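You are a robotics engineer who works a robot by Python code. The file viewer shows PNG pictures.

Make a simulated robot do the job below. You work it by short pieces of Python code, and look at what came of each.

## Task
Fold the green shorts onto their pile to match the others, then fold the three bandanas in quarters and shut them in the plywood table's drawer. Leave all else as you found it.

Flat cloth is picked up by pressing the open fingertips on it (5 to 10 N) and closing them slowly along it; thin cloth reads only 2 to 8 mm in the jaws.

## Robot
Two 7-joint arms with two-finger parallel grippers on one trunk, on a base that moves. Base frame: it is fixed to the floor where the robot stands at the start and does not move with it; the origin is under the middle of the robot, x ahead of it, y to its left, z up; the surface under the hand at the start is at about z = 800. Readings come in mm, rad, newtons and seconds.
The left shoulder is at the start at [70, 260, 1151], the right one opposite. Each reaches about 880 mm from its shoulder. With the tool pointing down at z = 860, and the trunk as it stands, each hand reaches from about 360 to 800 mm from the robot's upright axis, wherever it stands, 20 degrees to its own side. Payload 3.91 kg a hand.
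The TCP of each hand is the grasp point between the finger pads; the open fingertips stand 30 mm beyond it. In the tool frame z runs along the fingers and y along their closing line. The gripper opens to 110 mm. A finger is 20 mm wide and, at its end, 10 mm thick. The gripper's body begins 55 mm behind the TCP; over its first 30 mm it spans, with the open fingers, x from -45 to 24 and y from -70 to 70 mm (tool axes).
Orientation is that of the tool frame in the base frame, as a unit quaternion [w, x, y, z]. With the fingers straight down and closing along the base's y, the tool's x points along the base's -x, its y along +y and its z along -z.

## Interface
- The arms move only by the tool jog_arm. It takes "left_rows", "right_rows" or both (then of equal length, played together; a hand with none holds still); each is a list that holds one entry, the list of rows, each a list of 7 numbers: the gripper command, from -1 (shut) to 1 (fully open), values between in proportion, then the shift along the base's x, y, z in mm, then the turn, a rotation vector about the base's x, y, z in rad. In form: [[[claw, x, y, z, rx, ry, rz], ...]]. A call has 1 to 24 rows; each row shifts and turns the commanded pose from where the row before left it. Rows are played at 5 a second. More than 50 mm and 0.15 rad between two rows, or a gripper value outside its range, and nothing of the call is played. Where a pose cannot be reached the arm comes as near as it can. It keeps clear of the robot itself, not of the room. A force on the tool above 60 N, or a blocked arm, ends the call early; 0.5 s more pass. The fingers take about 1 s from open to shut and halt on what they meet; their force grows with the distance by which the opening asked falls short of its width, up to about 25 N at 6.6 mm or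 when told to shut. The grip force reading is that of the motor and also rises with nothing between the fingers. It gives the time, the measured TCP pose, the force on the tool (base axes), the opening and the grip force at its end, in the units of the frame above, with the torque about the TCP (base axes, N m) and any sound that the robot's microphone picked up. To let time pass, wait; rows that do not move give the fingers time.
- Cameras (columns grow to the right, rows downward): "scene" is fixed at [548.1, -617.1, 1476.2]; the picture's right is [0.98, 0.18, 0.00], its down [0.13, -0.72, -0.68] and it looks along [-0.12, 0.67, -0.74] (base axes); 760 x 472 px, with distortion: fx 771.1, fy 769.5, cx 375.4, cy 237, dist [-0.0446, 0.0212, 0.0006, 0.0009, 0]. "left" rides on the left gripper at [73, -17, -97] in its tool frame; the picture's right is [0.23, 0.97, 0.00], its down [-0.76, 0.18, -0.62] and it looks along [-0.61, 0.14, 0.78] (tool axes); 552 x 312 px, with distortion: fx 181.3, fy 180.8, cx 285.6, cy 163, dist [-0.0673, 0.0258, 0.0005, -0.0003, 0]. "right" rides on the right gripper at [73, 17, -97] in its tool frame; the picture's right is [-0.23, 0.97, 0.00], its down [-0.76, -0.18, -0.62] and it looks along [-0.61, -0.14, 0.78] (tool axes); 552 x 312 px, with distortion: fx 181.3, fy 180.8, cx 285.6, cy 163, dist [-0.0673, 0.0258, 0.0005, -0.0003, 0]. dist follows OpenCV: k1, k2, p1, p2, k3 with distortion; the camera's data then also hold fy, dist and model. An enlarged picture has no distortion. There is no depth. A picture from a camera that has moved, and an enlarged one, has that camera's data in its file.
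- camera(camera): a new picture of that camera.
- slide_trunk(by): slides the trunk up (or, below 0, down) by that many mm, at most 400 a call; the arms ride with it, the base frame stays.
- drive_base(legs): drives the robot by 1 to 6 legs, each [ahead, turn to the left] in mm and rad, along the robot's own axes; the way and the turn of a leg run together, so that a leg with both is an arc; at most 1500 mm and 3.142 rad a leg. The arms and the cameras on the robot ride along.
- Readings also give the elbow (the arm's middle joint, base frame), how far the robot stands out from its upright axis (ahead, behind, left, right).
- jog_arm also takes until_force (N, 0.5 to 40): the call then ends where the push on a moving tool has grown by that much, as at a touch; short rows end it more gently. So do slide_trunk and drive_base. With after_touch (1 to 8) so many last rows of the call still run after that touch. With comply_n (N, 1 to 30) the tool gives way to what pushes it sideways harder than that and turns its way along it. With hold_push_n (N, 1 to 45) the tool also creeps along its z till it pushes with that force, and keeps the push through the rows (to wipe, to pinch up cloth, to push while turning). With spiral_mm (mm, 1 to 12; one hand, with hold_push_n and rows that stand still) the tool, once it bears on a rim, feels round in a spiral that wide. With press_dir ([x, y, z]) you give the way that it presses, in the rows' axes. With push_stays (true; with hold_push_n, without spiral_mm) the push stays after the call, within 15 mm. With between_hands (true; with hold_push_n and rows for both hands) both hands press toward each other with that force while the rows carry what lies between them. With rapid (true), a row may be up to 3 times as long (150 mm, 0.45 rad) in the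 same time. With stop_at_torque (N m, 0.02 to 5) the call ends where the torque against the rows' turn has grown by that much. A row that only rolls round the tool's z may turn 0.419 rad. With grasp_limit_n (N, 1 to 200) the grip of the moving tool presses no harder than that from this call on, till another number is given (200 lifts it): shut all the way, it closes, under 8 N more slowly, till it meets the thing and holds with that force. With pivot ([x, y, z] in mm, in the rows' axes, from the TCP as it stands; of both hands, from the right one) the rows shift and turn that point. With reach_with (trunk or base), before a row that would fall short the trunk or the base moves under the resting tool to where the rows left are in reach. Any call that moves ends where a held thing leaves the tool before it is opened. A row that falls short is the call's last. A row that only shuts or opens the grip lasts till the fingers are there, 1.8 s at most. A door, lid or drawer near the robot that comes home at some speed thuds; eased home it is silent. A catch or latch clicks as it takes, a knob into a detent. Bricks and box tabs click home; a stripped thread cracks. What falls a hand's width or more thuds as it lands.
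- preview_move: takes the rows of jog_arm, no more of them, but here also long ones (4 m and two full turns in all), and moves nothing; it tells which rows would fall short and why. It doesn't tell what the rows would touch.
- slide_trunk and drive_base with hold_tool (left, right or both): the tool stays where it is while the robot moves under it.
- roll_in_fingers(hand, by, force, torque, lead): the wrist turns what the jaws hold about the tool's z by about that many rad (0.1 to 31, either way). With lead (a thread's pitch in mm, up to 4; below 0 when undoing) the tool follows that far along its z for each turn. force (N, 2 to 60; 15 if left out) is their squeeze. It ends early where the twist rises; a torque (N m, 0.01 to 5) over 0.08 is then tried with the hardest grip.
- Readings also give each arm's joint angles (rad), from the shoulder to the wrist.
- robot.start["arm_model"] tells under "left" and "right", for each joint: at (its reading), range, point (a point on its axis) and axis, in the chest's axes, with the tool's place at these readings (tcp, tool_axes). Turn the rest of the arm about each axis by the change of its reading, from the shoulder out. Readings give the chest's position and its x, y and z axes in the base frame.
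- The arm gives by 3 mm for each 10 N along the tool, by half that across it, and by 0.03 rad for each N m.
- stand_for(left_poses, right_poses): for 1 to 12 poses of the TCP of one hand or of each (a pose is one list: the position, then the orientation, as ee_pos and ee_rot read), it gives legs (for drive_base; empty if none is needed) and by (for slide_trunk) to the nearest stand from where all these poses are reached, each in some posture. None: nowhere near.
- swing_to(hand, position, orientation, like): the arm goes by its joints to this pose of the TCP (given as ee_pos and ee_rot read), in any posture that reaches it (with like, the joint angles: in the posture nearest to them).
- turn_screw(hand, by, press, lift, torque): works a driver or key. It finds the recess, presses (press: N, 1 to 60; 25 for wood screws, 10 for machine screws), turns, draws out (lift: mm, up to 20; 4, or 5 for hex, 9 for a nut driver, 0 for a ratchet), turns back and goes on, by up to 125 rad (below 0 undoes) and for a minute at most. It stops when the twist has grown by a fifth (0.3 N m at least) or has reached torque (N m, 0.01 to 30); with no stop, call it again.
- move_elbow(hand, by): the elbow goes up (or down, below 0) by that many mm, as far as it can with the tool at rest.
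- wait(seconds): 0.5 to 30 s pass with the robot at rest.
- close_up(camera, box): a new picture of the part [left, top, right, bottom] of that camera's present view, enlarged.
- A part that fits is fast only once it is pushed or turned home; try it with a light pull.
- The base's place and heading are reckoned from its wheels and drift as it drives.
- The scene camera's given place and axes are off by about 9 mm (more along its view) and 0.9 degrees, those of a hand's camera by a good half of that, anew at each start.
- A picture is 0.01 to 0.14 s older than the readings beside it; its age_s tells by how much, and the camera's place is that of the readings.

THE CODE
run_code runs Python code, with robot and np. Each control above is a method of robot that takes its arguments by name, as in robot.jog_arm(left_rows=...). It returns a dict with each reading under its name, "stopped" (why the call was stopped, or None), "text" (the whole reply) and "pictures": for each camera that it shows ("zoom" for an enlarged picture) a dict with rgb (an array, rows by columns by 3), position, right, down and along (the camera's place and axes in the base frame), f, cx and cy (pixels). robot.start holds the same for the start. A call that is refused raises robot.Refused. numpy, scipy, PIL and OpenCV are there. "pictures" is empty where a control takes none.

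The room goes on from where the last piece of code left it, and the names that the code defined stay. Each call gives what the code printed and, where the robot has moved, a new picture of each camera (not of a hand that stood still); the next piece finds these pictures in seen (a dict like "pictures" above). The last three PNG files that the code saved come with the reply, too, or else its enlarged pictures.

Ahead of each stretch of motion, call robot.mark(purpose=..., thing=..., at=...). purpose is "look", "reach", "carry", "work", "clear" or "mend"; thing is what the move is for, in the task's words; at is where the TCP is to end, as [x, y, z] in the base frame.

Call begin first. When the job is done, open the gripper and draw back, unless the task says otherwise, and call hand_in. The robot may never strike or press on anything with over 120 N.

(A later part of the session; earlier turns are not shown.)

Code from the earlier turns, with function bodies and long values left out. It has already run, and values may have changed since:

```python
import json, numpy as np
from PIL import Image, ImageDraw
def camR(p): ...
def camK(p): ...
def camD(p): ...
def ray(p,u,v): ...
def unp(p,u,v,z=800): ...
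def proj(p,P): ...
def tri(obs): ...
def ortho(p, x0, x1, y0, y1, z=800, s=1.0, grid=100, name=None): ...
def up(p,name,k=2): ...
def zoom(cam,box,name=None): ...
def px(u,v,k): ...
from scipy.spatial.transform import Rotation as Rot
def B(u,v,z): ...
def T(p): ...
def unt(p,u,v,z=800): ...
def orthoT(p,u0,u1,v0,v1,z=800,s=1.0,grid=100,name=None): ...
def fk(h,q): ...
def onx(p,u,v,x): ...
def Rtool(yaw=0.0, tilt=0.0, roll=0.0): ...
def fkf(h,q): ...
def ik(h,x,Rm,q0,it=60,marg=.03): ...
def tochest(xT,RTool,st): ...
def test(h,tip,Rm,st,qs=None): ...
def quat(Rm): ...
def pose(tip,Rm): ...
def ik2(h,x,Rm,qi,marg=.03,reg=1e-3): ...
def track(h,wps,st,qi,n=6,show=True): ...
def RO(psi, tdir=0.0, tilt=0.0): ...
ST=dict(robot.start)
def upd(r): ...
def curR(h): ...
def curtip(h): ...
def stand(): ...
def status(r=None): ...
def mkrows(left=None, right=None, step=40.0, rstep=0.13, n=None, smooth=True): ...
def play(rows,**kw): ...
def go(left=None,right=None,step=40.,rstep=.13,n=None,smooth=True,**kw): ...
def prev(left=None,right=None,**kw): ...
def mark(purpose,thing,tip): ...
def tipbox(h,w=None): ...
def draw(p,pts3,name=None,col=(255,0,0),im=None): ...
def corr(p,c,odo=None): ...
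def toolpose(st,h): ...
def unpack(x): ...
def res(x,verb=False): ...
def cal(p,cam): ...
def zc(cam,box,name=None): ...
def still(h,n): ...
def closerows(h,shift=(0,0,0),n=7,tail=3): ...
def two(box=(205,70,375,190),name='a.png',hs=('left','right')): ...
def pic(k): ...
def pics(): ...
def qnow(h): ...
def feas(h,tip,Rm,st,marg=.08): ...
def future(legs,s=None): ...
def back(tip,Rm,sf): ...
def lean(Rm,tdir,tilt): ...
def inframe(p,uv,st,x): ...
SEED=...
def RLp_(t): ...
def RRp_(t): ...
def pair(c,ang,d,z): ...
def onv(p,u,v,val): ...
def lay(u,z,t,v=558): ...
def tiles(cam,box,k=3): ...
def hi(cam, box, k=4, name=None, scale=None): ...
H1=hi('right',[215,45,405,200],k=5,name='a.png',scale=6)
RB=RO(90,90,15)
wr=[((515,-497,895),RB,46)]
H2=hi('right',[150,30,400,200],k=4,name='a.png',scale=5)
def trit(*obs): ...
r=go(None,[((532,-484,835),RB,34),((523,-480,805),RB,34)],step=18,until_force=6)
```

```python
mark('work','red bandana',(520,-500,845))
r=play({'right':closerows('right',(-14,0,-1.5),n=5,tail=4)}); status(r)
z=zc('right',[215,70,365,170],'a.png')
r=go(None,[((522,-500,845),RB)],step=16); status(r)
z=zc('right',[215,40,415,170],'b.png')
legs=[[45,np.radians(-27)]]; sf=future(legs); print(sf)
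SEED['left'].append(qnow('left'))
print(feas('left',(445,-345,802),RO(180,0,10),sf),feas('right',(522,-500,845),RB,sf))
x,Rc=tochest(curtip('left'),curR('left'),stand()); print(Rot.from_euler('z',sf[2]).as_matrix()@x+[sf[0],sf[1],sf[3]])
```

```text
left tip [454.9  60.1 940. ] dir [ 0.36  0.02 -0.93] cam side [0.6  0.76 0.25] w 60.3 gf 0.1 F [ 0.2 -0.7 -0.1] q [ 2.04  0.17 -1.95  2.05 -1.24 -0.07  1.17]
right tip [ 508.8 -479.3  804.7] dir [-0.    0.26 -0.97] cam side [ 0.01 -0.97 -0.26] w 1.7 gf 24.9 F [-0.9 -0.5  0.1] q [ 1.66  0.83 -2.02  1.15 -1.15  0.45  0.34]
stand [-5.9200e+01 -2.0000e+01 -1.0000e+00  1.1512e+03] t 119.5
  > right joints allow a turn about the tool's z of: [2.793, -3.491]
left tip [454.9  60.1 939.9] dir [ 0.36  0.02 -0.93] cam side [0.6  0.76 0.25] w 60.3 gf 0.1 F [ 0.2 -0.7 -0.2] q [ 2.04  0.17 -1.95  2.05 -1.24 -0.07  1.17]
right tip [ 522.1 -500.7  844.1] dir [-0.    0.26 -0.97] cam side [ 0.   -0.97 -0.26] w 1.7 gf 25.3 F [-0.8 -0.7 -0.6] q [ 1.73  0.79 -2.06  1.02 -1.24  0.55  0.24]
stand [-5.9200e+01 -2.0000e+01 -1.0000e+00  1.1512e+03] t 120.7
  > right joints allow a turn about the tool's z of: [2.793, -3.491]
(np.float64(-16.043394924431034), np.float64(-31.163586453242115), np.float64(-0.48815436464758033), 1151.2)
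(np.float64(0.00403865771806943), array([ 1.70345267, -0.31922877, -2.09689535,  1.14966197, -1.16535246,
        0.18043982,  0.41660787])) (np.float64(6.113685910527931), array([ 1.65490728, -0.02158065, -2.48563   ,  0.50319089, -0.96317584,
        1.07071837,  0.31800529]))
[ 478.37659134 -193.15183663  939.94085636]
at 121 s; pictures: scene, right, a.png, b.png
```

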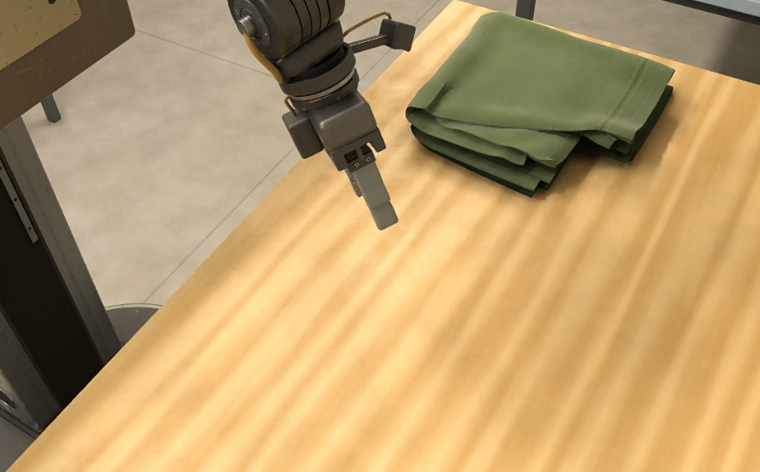

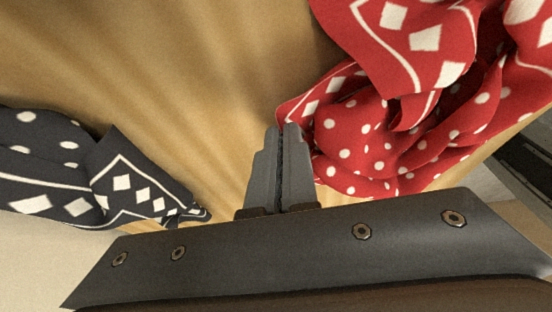

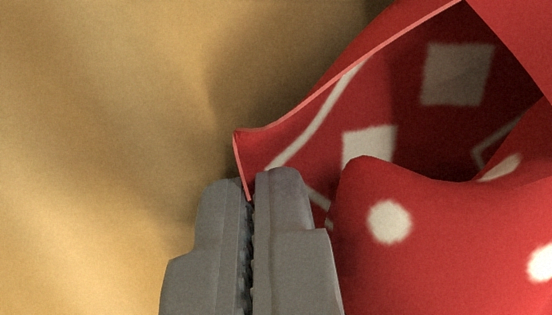

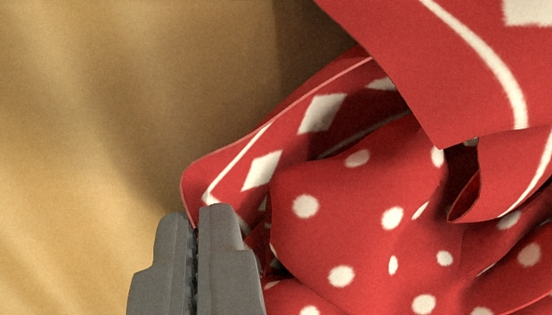

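```python
legs=[[75,np.radians(-26)]]; sf=future(legs); print(sf)
print(feas('left',(445,-345,802),RO(180,0,8),sf),feas('right',(522,-500,845),RB,sf))
mark('reach','red bandana',(445,-345,802))
r=upd(robot.drive_base(legs=legs,hold_tool='right')); status(r)
HA1=hi('left',[230,60,480,220],k=4,name='a.png',scale=4)
RA=RO(180,0,8)
wl=[((435,-335,880),RA,44)]
r=prev(wl)
if 'every row' in r['text']:
    r=go(wl,step=40); status(r)
    HA2=hi('left',[220,50,450,210],k=4,name='b.png',scale=5)
```

```text
(np.float64(12.94501729315283), np.float64(-37.97372385910197), np.float64(-0.47070107212763707), 1151.2)
(np.float64(0.005070347883031866), array([ 1.68562275, -0.32107366, -2.0211932 ,  1.20799257, -1.21017708,
        0.14473367,  0.44926947])) (np.float64(0.015801293302675053), array([ 1.67714262,  0.12632729, -2.17313054,  0.70337046, -1.19057885,
        0.76943841,  0.19306438]))
left tip [ 510.3 -190.7  939.8] dir [ 0.33 -0.14 -0.93] cam side [0.87 0.42 0.25] w 60.3 gf 0.0 F [-0.1 -0.7  0. ] q [ 2.03  0.18 -1.94  2.05 -1.24 -0.07  1.16]
right tip [ 522.3 -499.9  843.8] dir [ 0.    0.26 -0.97] cam side [-0.01 -0.97 -0.26] w 1.7 gf 25.3 F [-1.  -0.1 -0.6] q [ 1.68  0.12 -2.17  0.7  -1.19  0.77  0.2 ]
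stand [  11.   -36.9  -27.  1150.2] t 125.4
5 rows: every row is in reach
left tip [ 435.5 -333.8  880.1] dir [ 0.14  0.   -0.99] cam side [0.99 0.   0.14] w 44.1 gf 0.1 F [ 0.2 -0.3  0.2] q [ 1.9  -0.28 -2.    1.39 -1.2   0.28  0.57]
right tip [ 522.3 -499.8  843.8] dir [ 0.    0.26 -0.97] cam side [-0.01 -0.97 -0.26] w 1.7 gf 25.5 F [-1.2 -0.2 -0.6] q [ 1.68  0.12 -2.17  0.7  -1.19  0.77  0.2 ]
stand [  11.   -36.9  -26.9 1149.9] t 127.5
  > left joints allow a turn about the tool's z of: [1.745, -2.443]
at 128 s; pictures: scene, left, a.png, b.png
```

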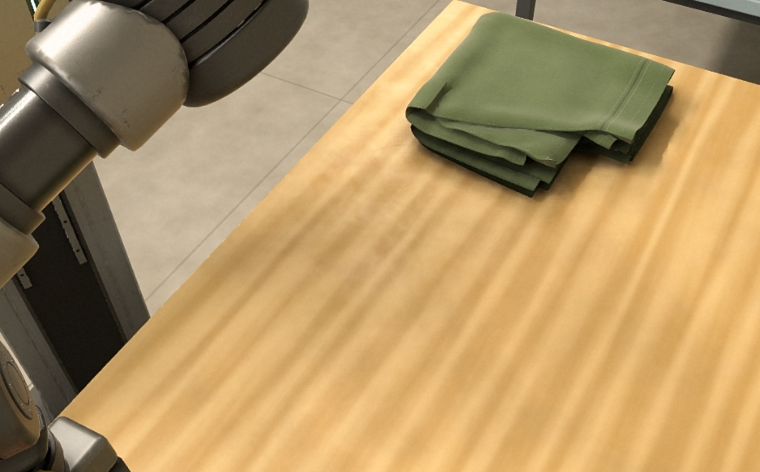

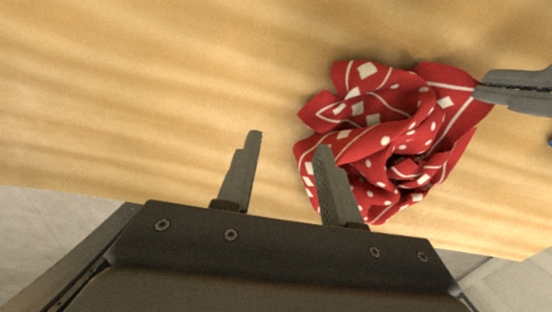

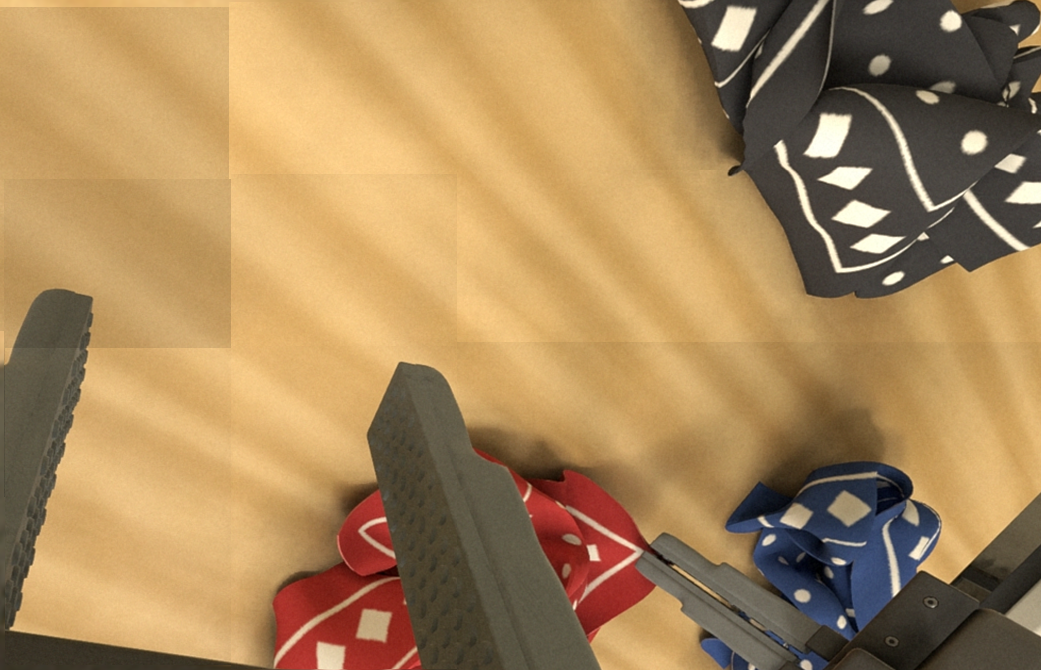

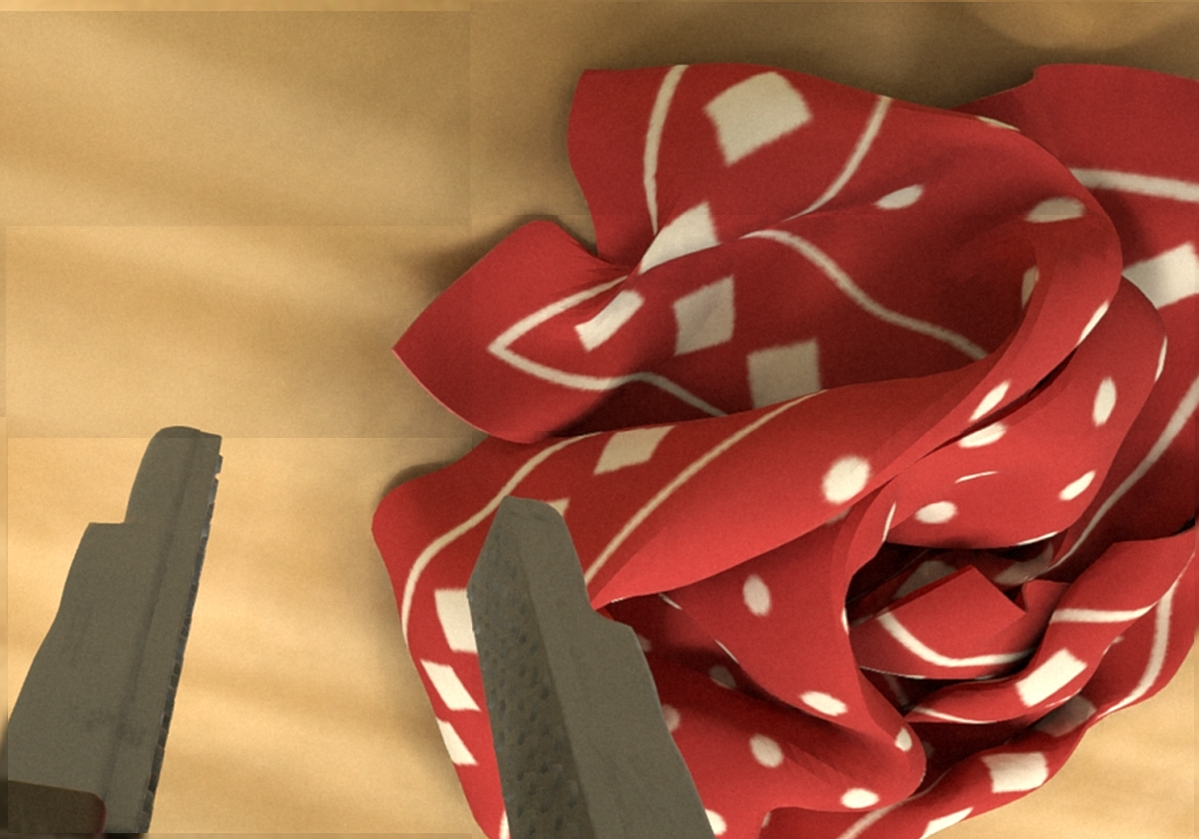

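```python
for n,a,b in (('A',(112,567),(393,349)),('Aline',(213,521),(492,348)),('d1',(272,468),(610,318)),('inner',(325,376),(748,236))):
    print(n,trit((H1,*a),(HA2,*b)))
print(trit((HA1,360,526),(HA2,492,348)))
```

```text
A (array([ 453.8, -340. ,  829.1]), array([3.5, 3.5]))
Aline (array([ 453.8, -364.2,  812.6]), array([2.3, 2.3]))
d1 (array([ 466.5, -385.6,  817. ]), array([2.2, 2.2]))
inner (array([ 487.8, -406. ,  819.9]), array([1.5, 1.5]))
(array([ 451.1, -367.3,  804.5]), array([1.2, 1.2]))
at 128 s; pictures: none, as the robot has not moved
```

```python
for z_ in (805,815,825): print(z_,unt(HA2,393,349,z_).round(1),unt(HA2,492,348,z_).round(1))
r=go([((452,-345,838),RA,42),((453,-351,803.5),RA,42)],step=18); status(r)
z=zc('left',[215,70,365,170],'a.png')
```

```text
805 [ 444.6 -345.   805. ] [ 450.  -367.1  805. ]
815 [ 447.  -343.5  815. ] [ 452.2 -364.5  815. ]
825 [ 449.5 -342.   825. ] [ 454.3 -362.   825. ]
left tip [ 452.9 -350.8  803.2] dir [ 0.14 -0.   -0.99] cam side [ 0.99 -0.    0.14] w 40.9 gf 0.0 F [ 0.  -0.1  0.5] q [ 1.72 -0.33 -2.08  1.19 -1.16  0.2   0.45]
right tip [ 522.4 -499.9  843.7] dir [ 0.    0.26 -0.97] cam side [-0.01 -0.97 -0.26] w 1.7 gf 25.5 F [-1.1 -0.2 -0.5] q [ 1.68  0.12 -2.17  0.7  -1.19  0.77  0.2 ]
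stand [  11.   -36.9  -26.9 1150. ] t 129.0
  > left joints allow a turn about the tool's z of: [3.665, -2.618]
at 129 s; pictures: scene, left, a.png
```

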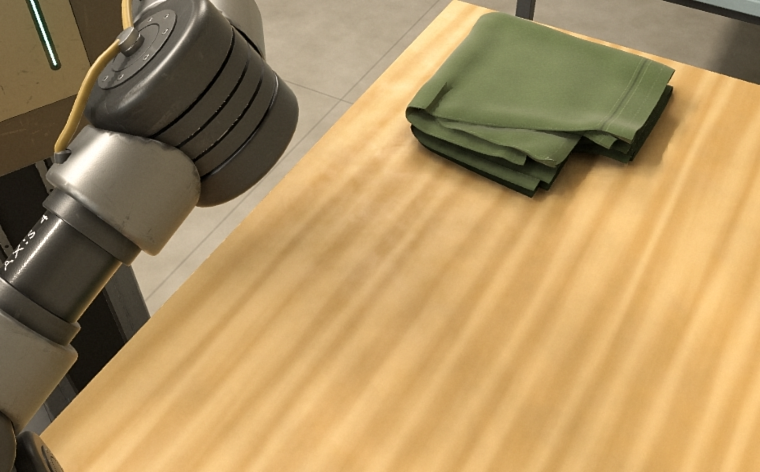

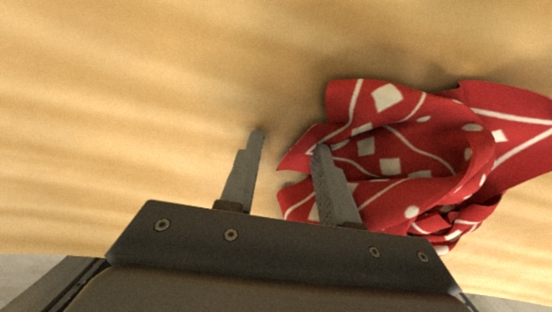

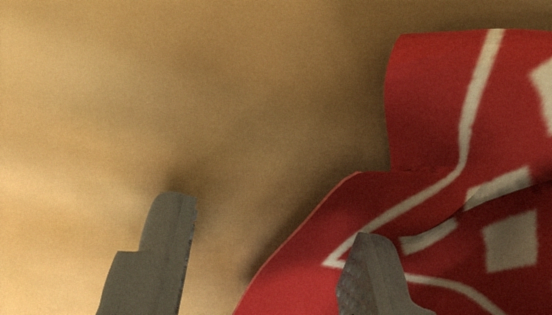

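```python
mark('work','red bandana',(530,150,1270))
r=play({'left':closerows('left',(-3,-16,-0.5),n=6,tail=4)}); status(r)
z=zc('left',[215,70,365,170],'a.png')
def rf(x,y,z,s=None):
    u,v,h,_=s or stand(); return np.array([u+x*np.cos(h)-y*np.sin(h),v+x*np.sin(h)+y*np.cos(h),z])
hdg=np.degrees(stand()[2])
wl=[(rf(545,-50,880),RO(160,0,8)),(rf(570,110,1050),RO(90+hdg,hdg,15))]
wr=[(rf(650,-185,900),RB),(rf(570,-190,1050),RO(90+hdg,hdg,15))]
r=prev(wl,wr)
if 'every row' in r['text'] and ST['left_width']>.8:
    r=go(wl,wr,step=35,rstep=.14); status(r)
```

```text
left tip [ 449.8 -366.9  802.8] dir [ 0.14 -0.   -0.99] cam side [ 0.99 -0.    0.14] w 1.7 gf 25.1 F [-0.2 -0.2  0.8] q [ 1.7  -0.39 -2.1   1.09 -1.16  0.24  0.42]
right tip [ 522.2 -499.9  843.7] dir [ 0.    0.26 -0.97] cam side [-0.01 -0.97 -0.26] w 1.7 gf 25.0 F [-1.3 -0.  -0.5] q [ 1.68  0.12 -2.17  0.7  -1.19  0.77  0.2 ]
stand [  11.   -36.9  -26.9 1150. ] t 131.2
  > left joints allow a turn about the tool's z of: [3.491, -2.793]
16 rows: every row is in reach
left tip [ 568.9 -196.5 1050.5] dir [ 0.23 -0.11 -0.97] cam side [-0.45 -0.89 -0.  ] w 1.7 gf 24.9 F [-0.1 -0.7 -0.1] q [ 2.37  0.16 -2.22  1.75 -0.95  0.43 -1.59]
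right tip [ 434.1 -464.1 1049.7] dir [ 0.23 -0.12 -0.97] cam side [-0.45 -0.89 -0.  ] w 1.7 gf 24.7 F [-0.1 -0.3 -0.3] q [ 2.25  0.41 -2.02  1.8  -1.22  0.31  1.35]
stand [  11.   -36.9  -26.9 1149.8] t 134.7
  > left joints allow a turn about the tool's z of: [1.571, -4.712]
  > right joints allow a turn about the tool's z of: [1.571, -4.538]
at 135 s; pictures: scene, right, left, a.png
```

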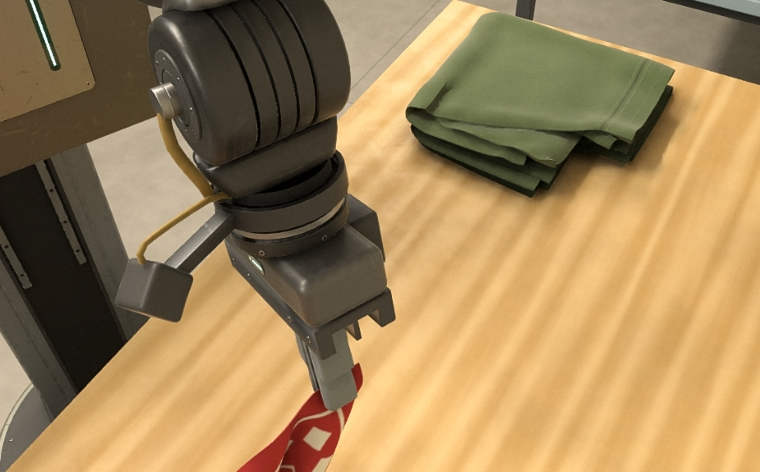

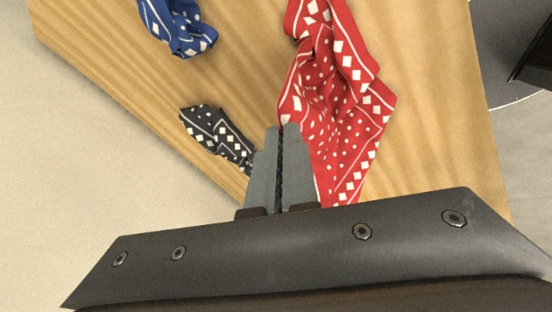

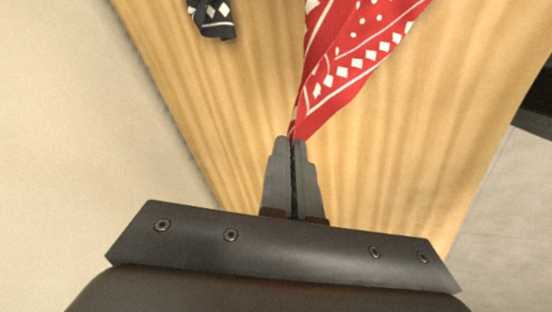

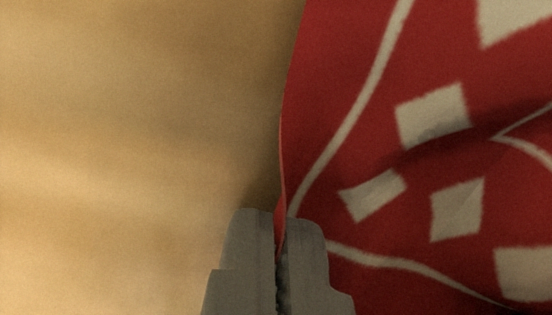

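```python
r=upd(robot.slide_trunk(by=230)); status(r)
r=upd(robot.drive_base(legs=[[-45,np.radians(27)]])); status(r)
```

```text
left tip [ 569.4 -196.7 1279.9] dir [ 0.23 -0.11 -0.97] cam side [-0.45 -0.9  -0.  ] w 1.7 gf 24.6 F [-0.2 -0.7 -0.1] q [ 2.37  0.16 -2.22  1.75 -0.95  0.43 -1.58]
right tip [ 434.5 -464.1 1279.1] dir [ 0.23 -0.12 -0.97] cam side [-0.45 -0.89 -0.  ] w 1.7 gf 25.0 F [-0.5  0.2 -0.3] q [ 2.25  0.41 -2.02  1.79 -1.22  0.31  1.35]
stand [  11.   -36.9  -26.9 1380.2] t 139.3
left tip [ 537.3   80.  1279.9] dir [ 0.26  0.01 -0.97] cam side [ 0.   -1.   -0.01] w 1.7 gf 24.5 F [-0.3 -0.7  0. ] q [ 2.37  0.16 -2.22  1.75 -0.95  0.43 -1.58]
right tip [ 537.7 -219.6 1279.6] dir [ 0.26  0.   -0.97] cam side [-0. -1. -0.] w 1.7 gf 25.4 F [ 0.  -0.4 -0.6] q [ 2.25  0.41 -2.01  1.79 -1.22  0.31  1.35]
stand [-3.3100e+01 -2.7700e+01 -2.0000e-01  1.3802e+03] t 141.3
at 141 s; pictures: scene, right, left
```

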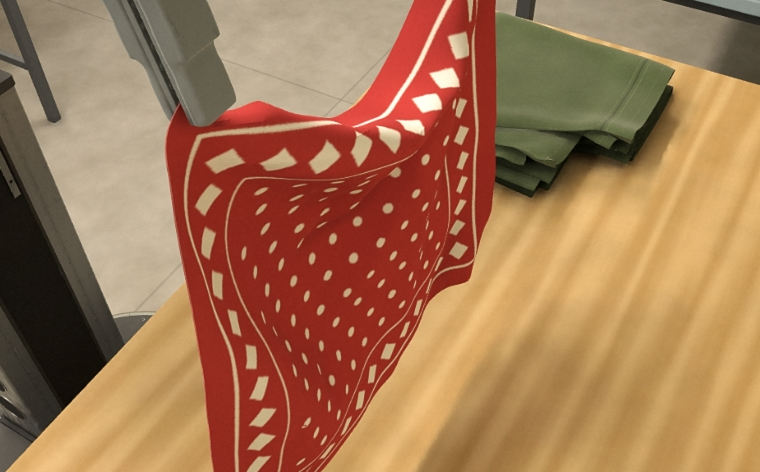

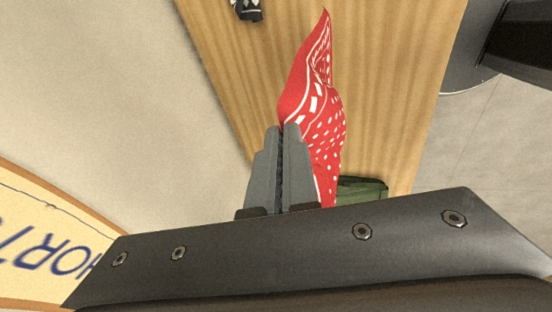

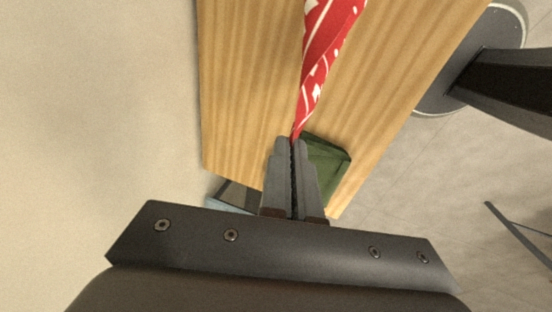

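```python
C=pics()
def onu(p,u,v,val):
    d=T(ray(p,u,v));o=T(p['position']);return o+d*(val-o[0])/d[0]
z=zc('right',[0,150,170,312]); Image.fromarray(np.array(z['rgb']).astype(np.uint8)).rotate(180).save('a.png')
print(onu(C['right'],60,240,990))
Hs=hi('scene',[150,0,520,472],k=2,name='b.png',scale=2)
print([onu(C['scene'],470,280,uu).round(0) for uu in (520,540,560)])
print([onv(C['right'],325,7,vv).round(0) for vv in (-240,-220,-200)])
print(proj(C['scene'],[B(*curtip('right'))]))
```

```text
[ 990.          -77.64849647 1355.6252133 ]
[array([520., 182., 741.]), array([540., 124., 814.]), array([560.,  67., 887.])]
[array([ 216., -240., 4444.]), array([  88., -220., 5868.]), array([ -40., -200., 7292.])]
[[202.37720361 113.35632971]]
at 145 s; pictures: a.png, b.png
```

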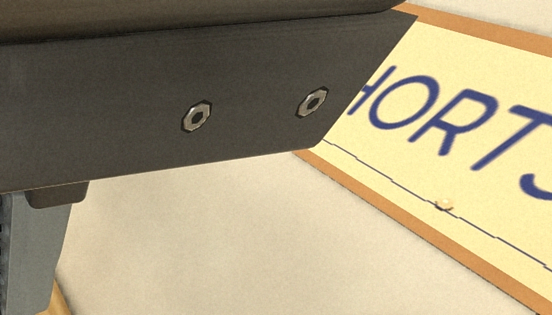

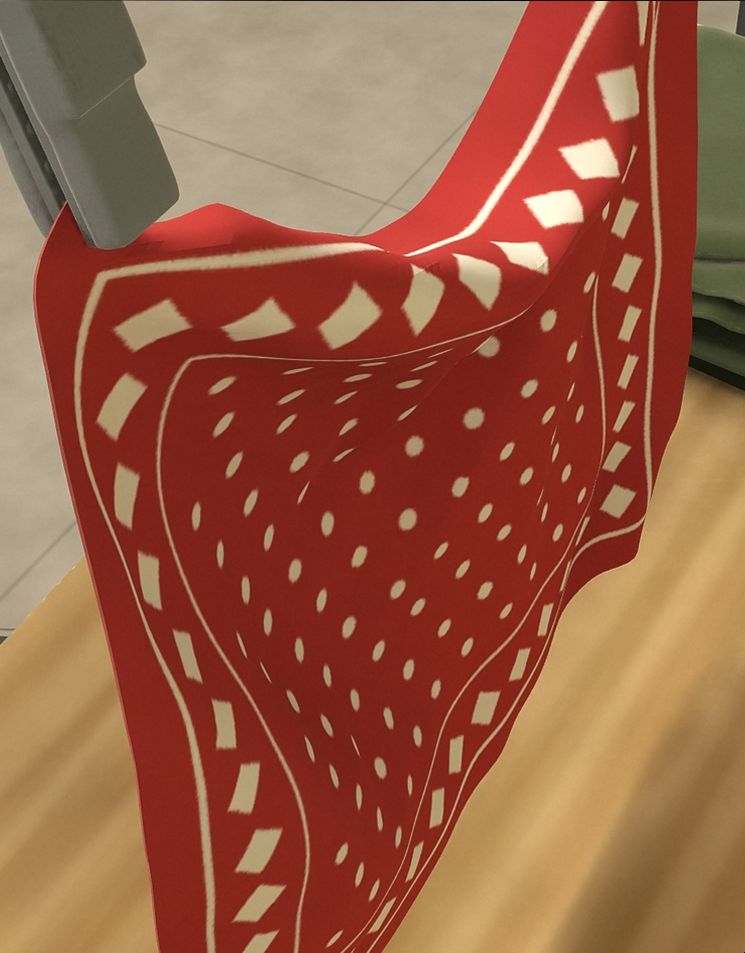

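```python
for q in [(218,205),(390,228),(480,100),(528,2)]: print(q,[onu(Hs,*q,uu).round(0) for uu in (520,537)])
dm=[(152,325),(120,403),(126,495),(149,580),(187,655),(224,724),(245,787),(259,850),(260,903)]
for q in dm: print([onv(Hs,*q,vv).round(0) for vv in (-205,)])
Hr=hi('right',[260,0,370,210],k=4,name='a.png',scale=5)
Hl=hi('left',[270,0,390,150],k=4,name='b.png',scale=5)
```

```text
(218, 205) [array([ 520., -165., 1243.]), array([ 537., -184., 1263.])]
(390, 228) [array([ 520.,  -89., 1185.]), array([ 537., -115., 1209.])]
(480, 100) [array([ 520.,  -35., 1198.]), array([ 537.,  -65., 1222.])]
(528, 2) [array([ 520.,   -5., 1217.]), array([ 537.,  -38., 1239.])]
[array([ 530., -205., 1240.])]
[array([ 515., -205., 1207.])]
[array([ 509., -205., 1170.])]
[array([ 511., -205., 1135.])]
[array([ 519., -205., 1106.])]
[array([ 529., -205., 1077.])]
[array([ 533., -205., 1044.])]
[array([ 534., -205., 1004.])]
[array([ 529., -205.,  962.])]
at 145 s; pictures: a.png, b.png
```

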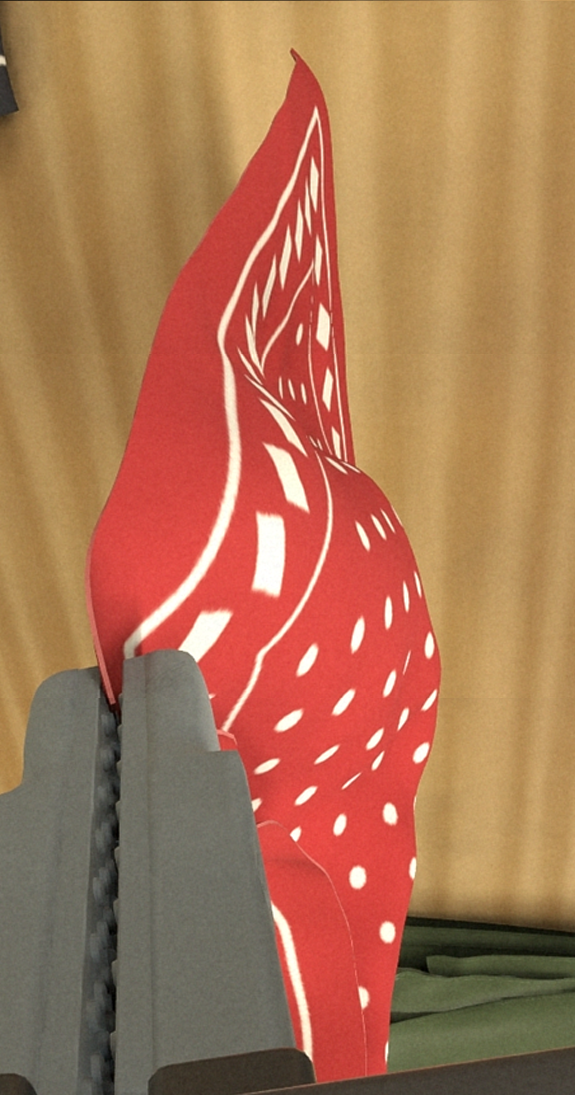

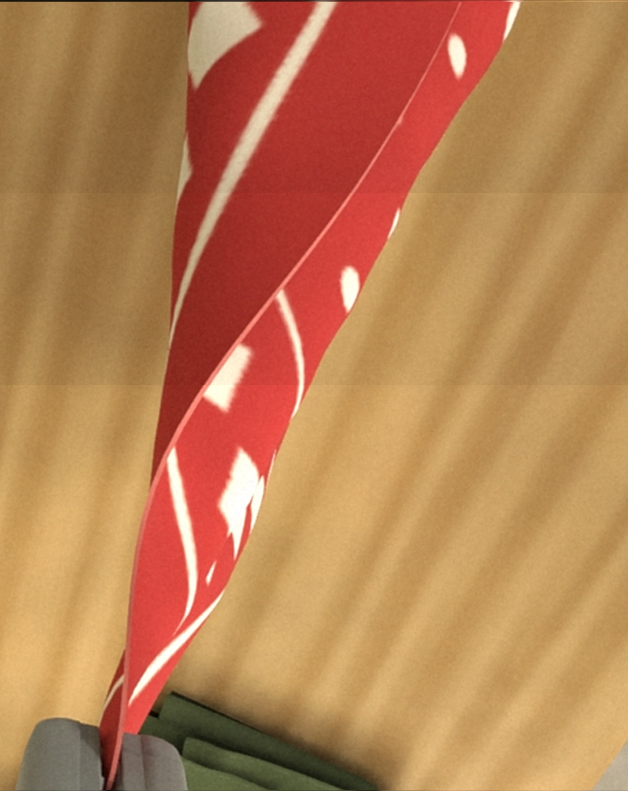

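```python
Rn=RO(90,0,15)
wl=[((535,185,1280),Rn)]; wr=[((535,-190,1280),Rn)]
r=prev(wl,wr)
r=go(wl,wr,step=20); status(r)
C=pics()
for q in [(470,280)]: pass
```

```text
3 rows: every row is in reach
left tip [ 534.1  186.8 1280.4] dir [ 0.26 -0.   -0.97] cam side [ 0. -1.  0.] w 1.7 gf 25.1 F [ 0.7 -2.7 -0.4] q [ 2.35  0.44 -2.19  1.85 -1.08  0.35 -1.78]
right tip [ 534.1 -186.4 1281.1] dir [ 0.26  0.   -0.96] cam side [ 0. -1. -0.] w 1.7 gf 25.0 F [-0.4  2.2 -0.5] q [ 2.24  0.34 -1.98  1.78 -1.22  0.32  1.41]
stand [-3.3100e+01 -2.7700e+01 -2.0000e-01  1.3807e+03] t 146.8
  > left joints allow a turn about the tool's z of: [1.222, -4.887]
  > right joints allow a turn about the tool's z of: [1.571, -4.538]
at 148 s; pictures: scene, right, left
```

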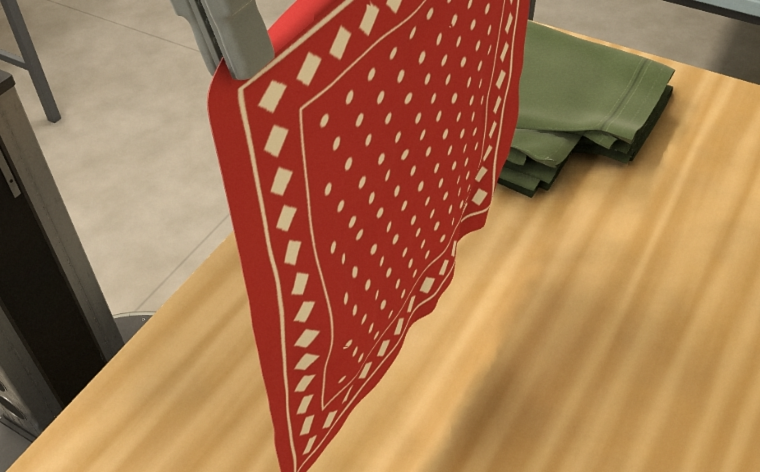

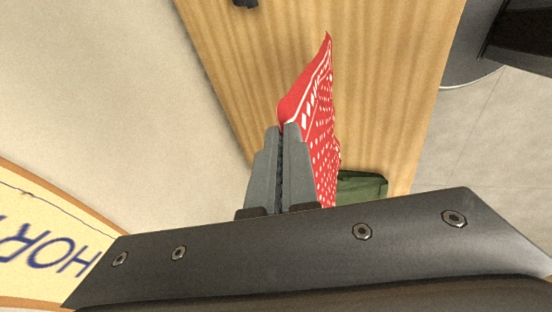

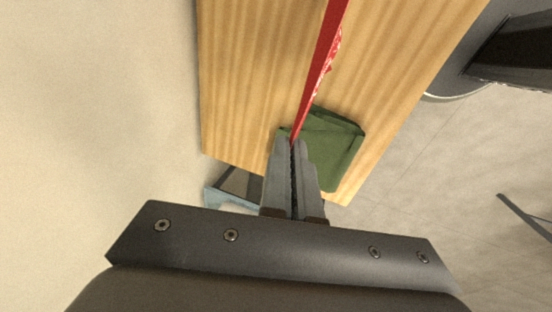

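```python
print([onu(C['scene'],485,226,uu).round(0) for uu in (515,525,535)])
VL,VR=214,-154
def two_h(u,z,t): return ((u,VL,z),RO(90,0,t)),((u,VR,z),RO(90,0,t))
s_=stand()
for zc_ in (1300,1250):
    st_=(s_[0],s_[1],s_[2],zc_)
    W=[two_h(385,1200,0),two_h(445,1168,3),two_h(635,985,12),two_h(440,815,30)]
    track('left',[w[0] for w in W],st_,qnow('left')); track('right',[w[1] for w in W],st_,qnow('right'))
```

```text
[array([515., 222., 799.]), array([525., 192., 831.]), array([535., 162., 864.])]
left [ 385  214 1200] err 0 worst 0 [ 2.48  0.59 -2.14  2.2  -1.13  0.59 -1.61] elbow [285. 448. 250.]
left [ 445  214 1168] err 0 worst 0 [ 2.37  0.54 -2.2   2.05 -1.1   0.46 -1.72] elbow [319. 432. 229.]
left [635 214 985] err 0 worst 0 [ 1.87  0.32 -2.36  1.36 -0.83  0.23 -2.04] elbow [427. 358.  85.]
left [440 214 815] err 0 worst 0 [ 1.5   0.47 -2.49  2.04 -0.54 -0.95 -1.84] elbow [413. 415. -50.]
right [ 385 -154 1200] err 0 worst 0 [ 2.28  0.35 -1.82  2.1  -1.23  0.58  1.76] elbow [ 352. -361.  233.]
right [ 445 -154 1168] err 0 worst 0 [ 2.2   0.31 -1.92  1.94 -1.22  0.46  1.61] elbow [ 374. -347.  210.]
right [ 635 -154  985] err 0 worst 0 [ 1.79  0.1  -2.22  1.22 -0.96  0.22  1.19] elbow [ 444. -272.   65.]
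right [ 440 -154  815] err 0 worst 0 [ 1.45  0.1  -2.36  1.93 -0.96 -0.88  1.8 ] elbow [ 443. -277.  -66.]
left [ 385  214 1200] err 0 worst 0 [ 2.57  0.57 -2.12  2.12 -1.19  0.72 -1.68] elbow [262. 443. 272.]
left [ 445  214 1168] err 0 worst 0 [ 2.46  0.52 -2.18  1.99 -1.16  0.59 -1.77] elbow [298. 427. 253.]
left [635 214 985] err 0 worst 0 [ 1.96  0.32 -2.35  1.39 -0.88  0.29 -2.04] elbow [417. 360. 118.]
left [440 214 815] err 0 worst 0 [ 1.62  0.47 -2.47  2.16 -0.72 -0.92 -1.67] elbow [417. 413.  -8.]
right [ 385 -154 1200] err 0 worst 0 [ 2.37  0.35 -1.79  2.01 -1.29  0.7   1.68] elbow [ 330. -359.  258.]
right [ 445 -154 1168] err 0 worst 0 [ 2.29  0.3  -1.89  1.88 -1.27  0.57  1.55] elbow [ 354. -345.  237.]
right [ 635 -154  985] err 0 worst 0 [ 1.88  0.11 -2.19  1.25 -1.01  0.28  1.19] elbow [ 436. -275.   99.]
right [ 440 -154  815] err 0 worst 0 [ 1.58  0.08 -2.34  2.05 -1.06 -0.82  1.96] elbow [ 449. -268.  -20.]
at 148 s; pictures: none, as the robot has not moved
```

```python
zr=zc('right',[290,20,382,72],'a.png'); zs=zc('scene',[240,380,390,472],'b.png')
```

```text
at 148 s; pictures: a.png, b.png
```

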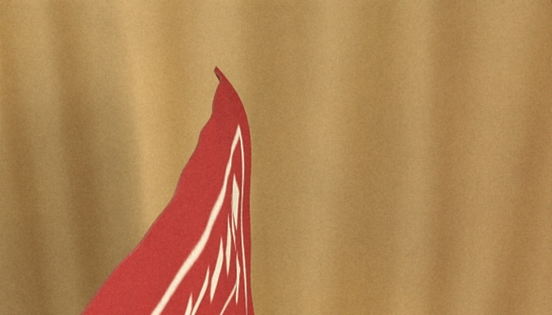

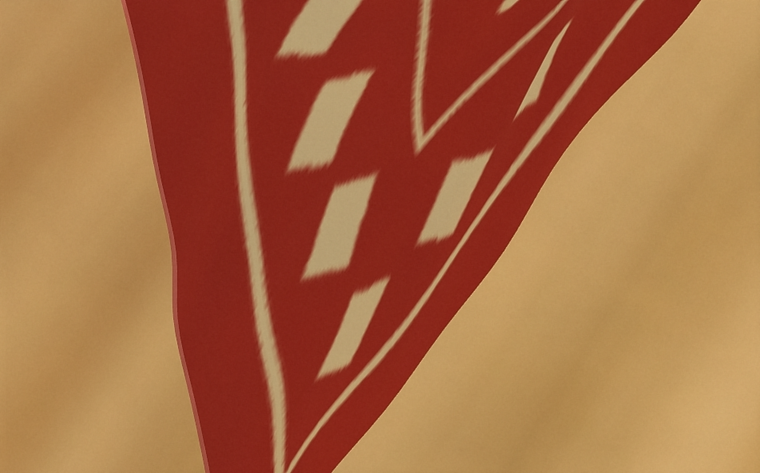

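```python
print(trit((zr,239,127),(zs,283,479)))
print([unt(zr,239,127,z_).round(0) for z_ in (860,890,920)],[unt(zs,283,479,z_).round(0) for z_ in (860,890,920)])
```

```text
(array([ 529.5, -194.7,  899.1]), array([2.2, 2.2]))
[array([ 532., -192.,  860.]), array([ 529., -196.,  890.]), array([ 527., -199.,  920.])] [array([ 517., -179.,  860.]), array([ 527., -189.,  890.]), array([ 537., -200.,  920.])]
at 148 s; pictures: none, as the robot has not moved
```

```python
W=[two_h(430,1245,5),two_h(385,1208,0),two_h(455,1178,3),two_h(530,1110,7),two_h(640,995,12)]
r=prev([w[0] for w in W],[w[1] for w in W])
mark('work','red bandana',(640,-154,995))
if 'every row' in r['text']:
    r=go([w[0] for w in W],[w[1] for w in W],step=28); status(r)
C=pics()
orthoT(C['scene'],250,800,-280,330,s=1.7,z=801,grid=50,name='a.png')
```

```text
13 rows: every row is in reach
left tip [640.8 214.4 995. ] dir [ 0.21  0.   -0.98] cam side [ 0. -1.  0.] w 1.7 gf 25.1 F [ 0.1 -1.4  0.1] q [ 1.65  0.34 -2.19  1.22 -0.91  0.1  -2.18]
right tip [ 639.9 -155.4  995.4] dir [ 0.21 -0.   -0.98] cam side [ 0. -1.  0.] w 1.7 gf 24.8 F [-0.1  0.7 -0.1] q [ 1.64  0.07 -2.22  1.1  -0.92  0.15  1.12]
stand [-3.3100e+01 -2.7700e+01 -2.0000e-01  1.3802e+03] t 152.8
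  > left joints allow a turn about the tool's z of: [1.047, -5.585]
  > right joints allow a turn about the tool's z of: [2.269, -4.363]
at 153 s; pictures: scene, right, left, a.png
```

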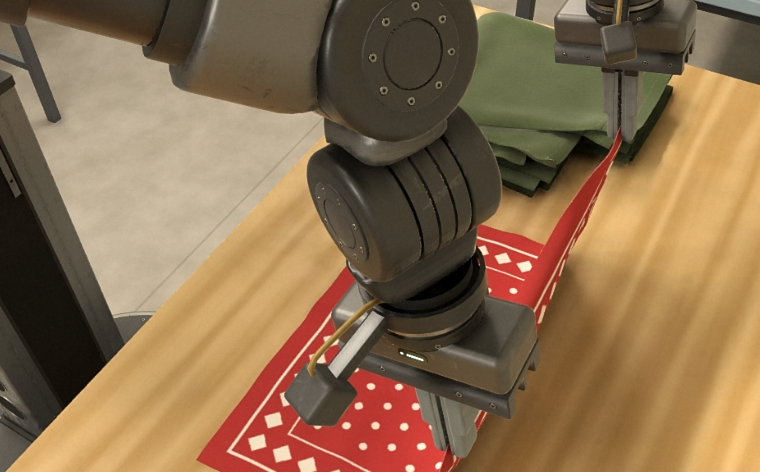

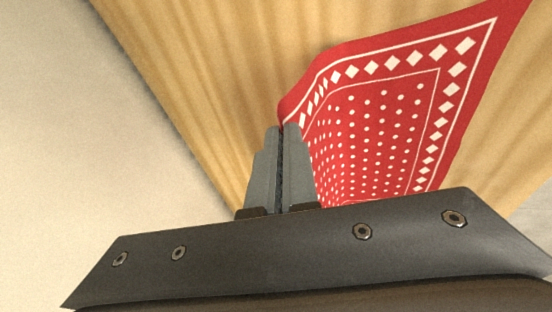

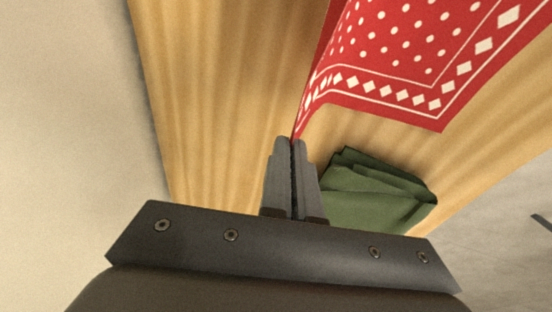

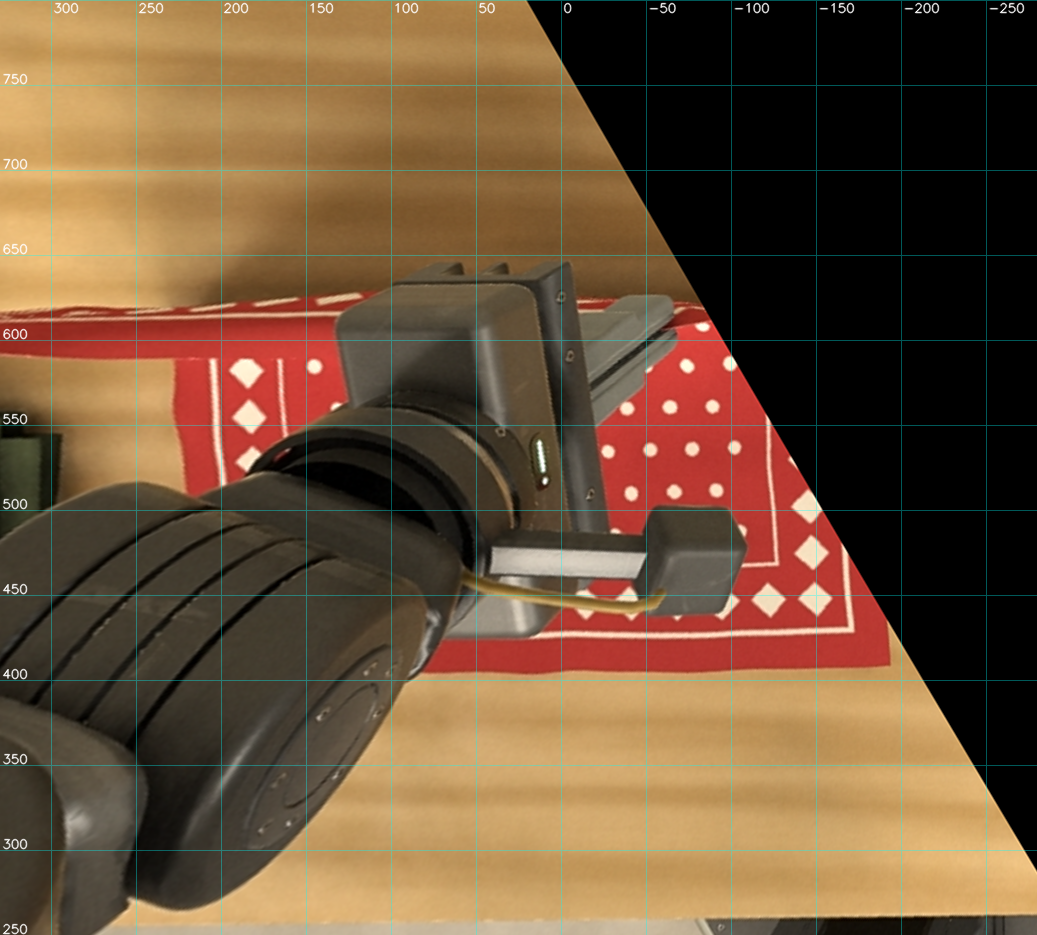

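```python
a=orthoT(C['left'],350,680,60,290,s=2.4,z=801,grid=50)
b=orthoT(C['right'],350,680,-240,-10,s=2.4,z=801,grid=50)
Image.fromarray(np.hstack([a,b])).save('a.png')
```

```text
at 153 s; pictures: a.png
```

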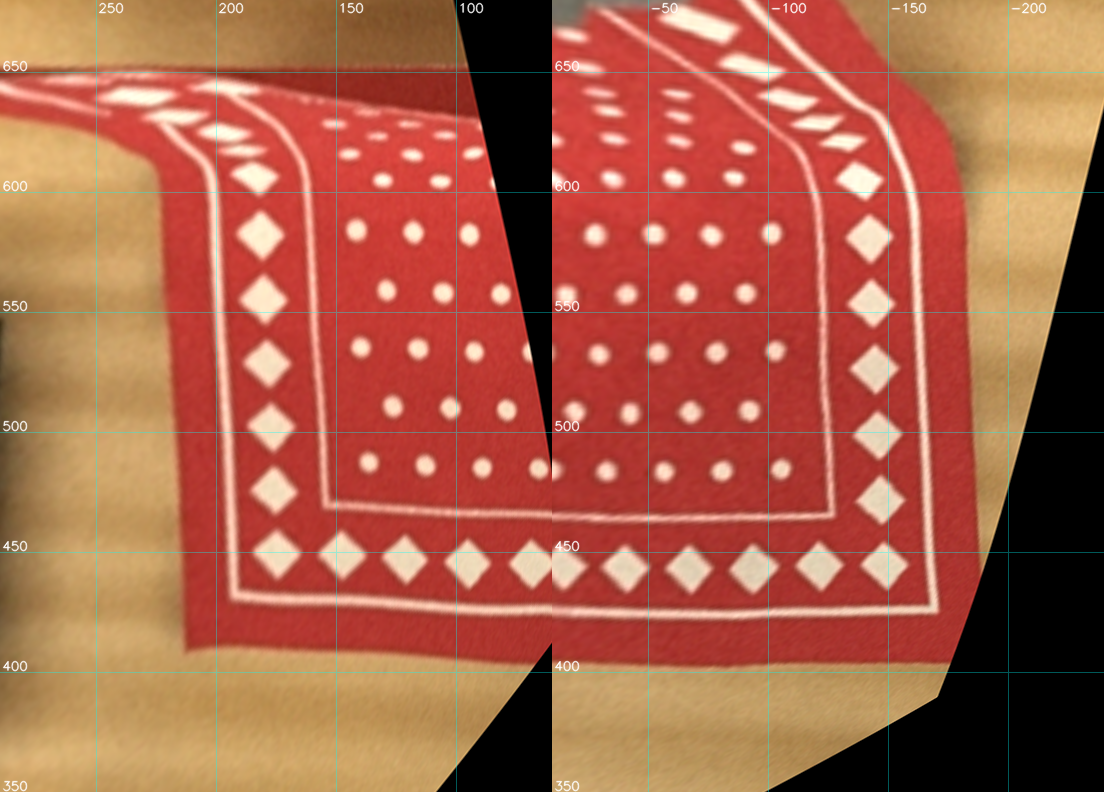

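```python
def hp(L_,R_,z,t): return ((L_[0],L_[1],z),RO(90,0,t)),((R_[0],R_[1],z),RO(90,0,t))
W=[hp((590,208),(588,-161),968,15),hp((452,198),(448,-171),832,28),hp((421,196),(417,-173),814,32)]
r=prev([w[0] for w in W],[w[1] for w in W])
mark('work','red bandana',(417,-173,814))
if 'every row' in r['text']:
    r=go([w[0] for w in W],[w[1] for w in W],step=25); status(r)
C=pics()
orthoT(C['scene'],330,700,-250,280,s=2,z=803,grid=50,name='a.png')
_=two(box=(190,40,400,190),name='b.png')
```

```text
8 rows: every row is in reach
left tip [420.3 196.1 814.2] dir [ 0.53 -0.   -0.85] cam side [-0. -1. -0.] w 1.7 gf 24.9 F [-0.  -1.1 -0.4] q [ 1.1   0.58 -2.22  1.86 -0.28 -1.08 -2.36]
right tip [ 417.  -173.4  813.5] dir [ 0.52 -0.   -0.85] cam side [-0. -1. -0.] w 1.7 gf 25.1 F [0.3 0.  0.1] q [ 1.13  0.3  -2.21  1.78 -0.7  -1.1   1.28]
stand [-3.3100e+01 -2.7700e+01 -2.0000e-01  1.3798e+03] t 156.5
  > left joints allow a turn about the tool's z of: [1.047, -6.109]
  > right joints allow a turn about the tool's z of: [4.887, -4.712]
at 157 s; pictures: scene, right, left, a.png, b.png
```

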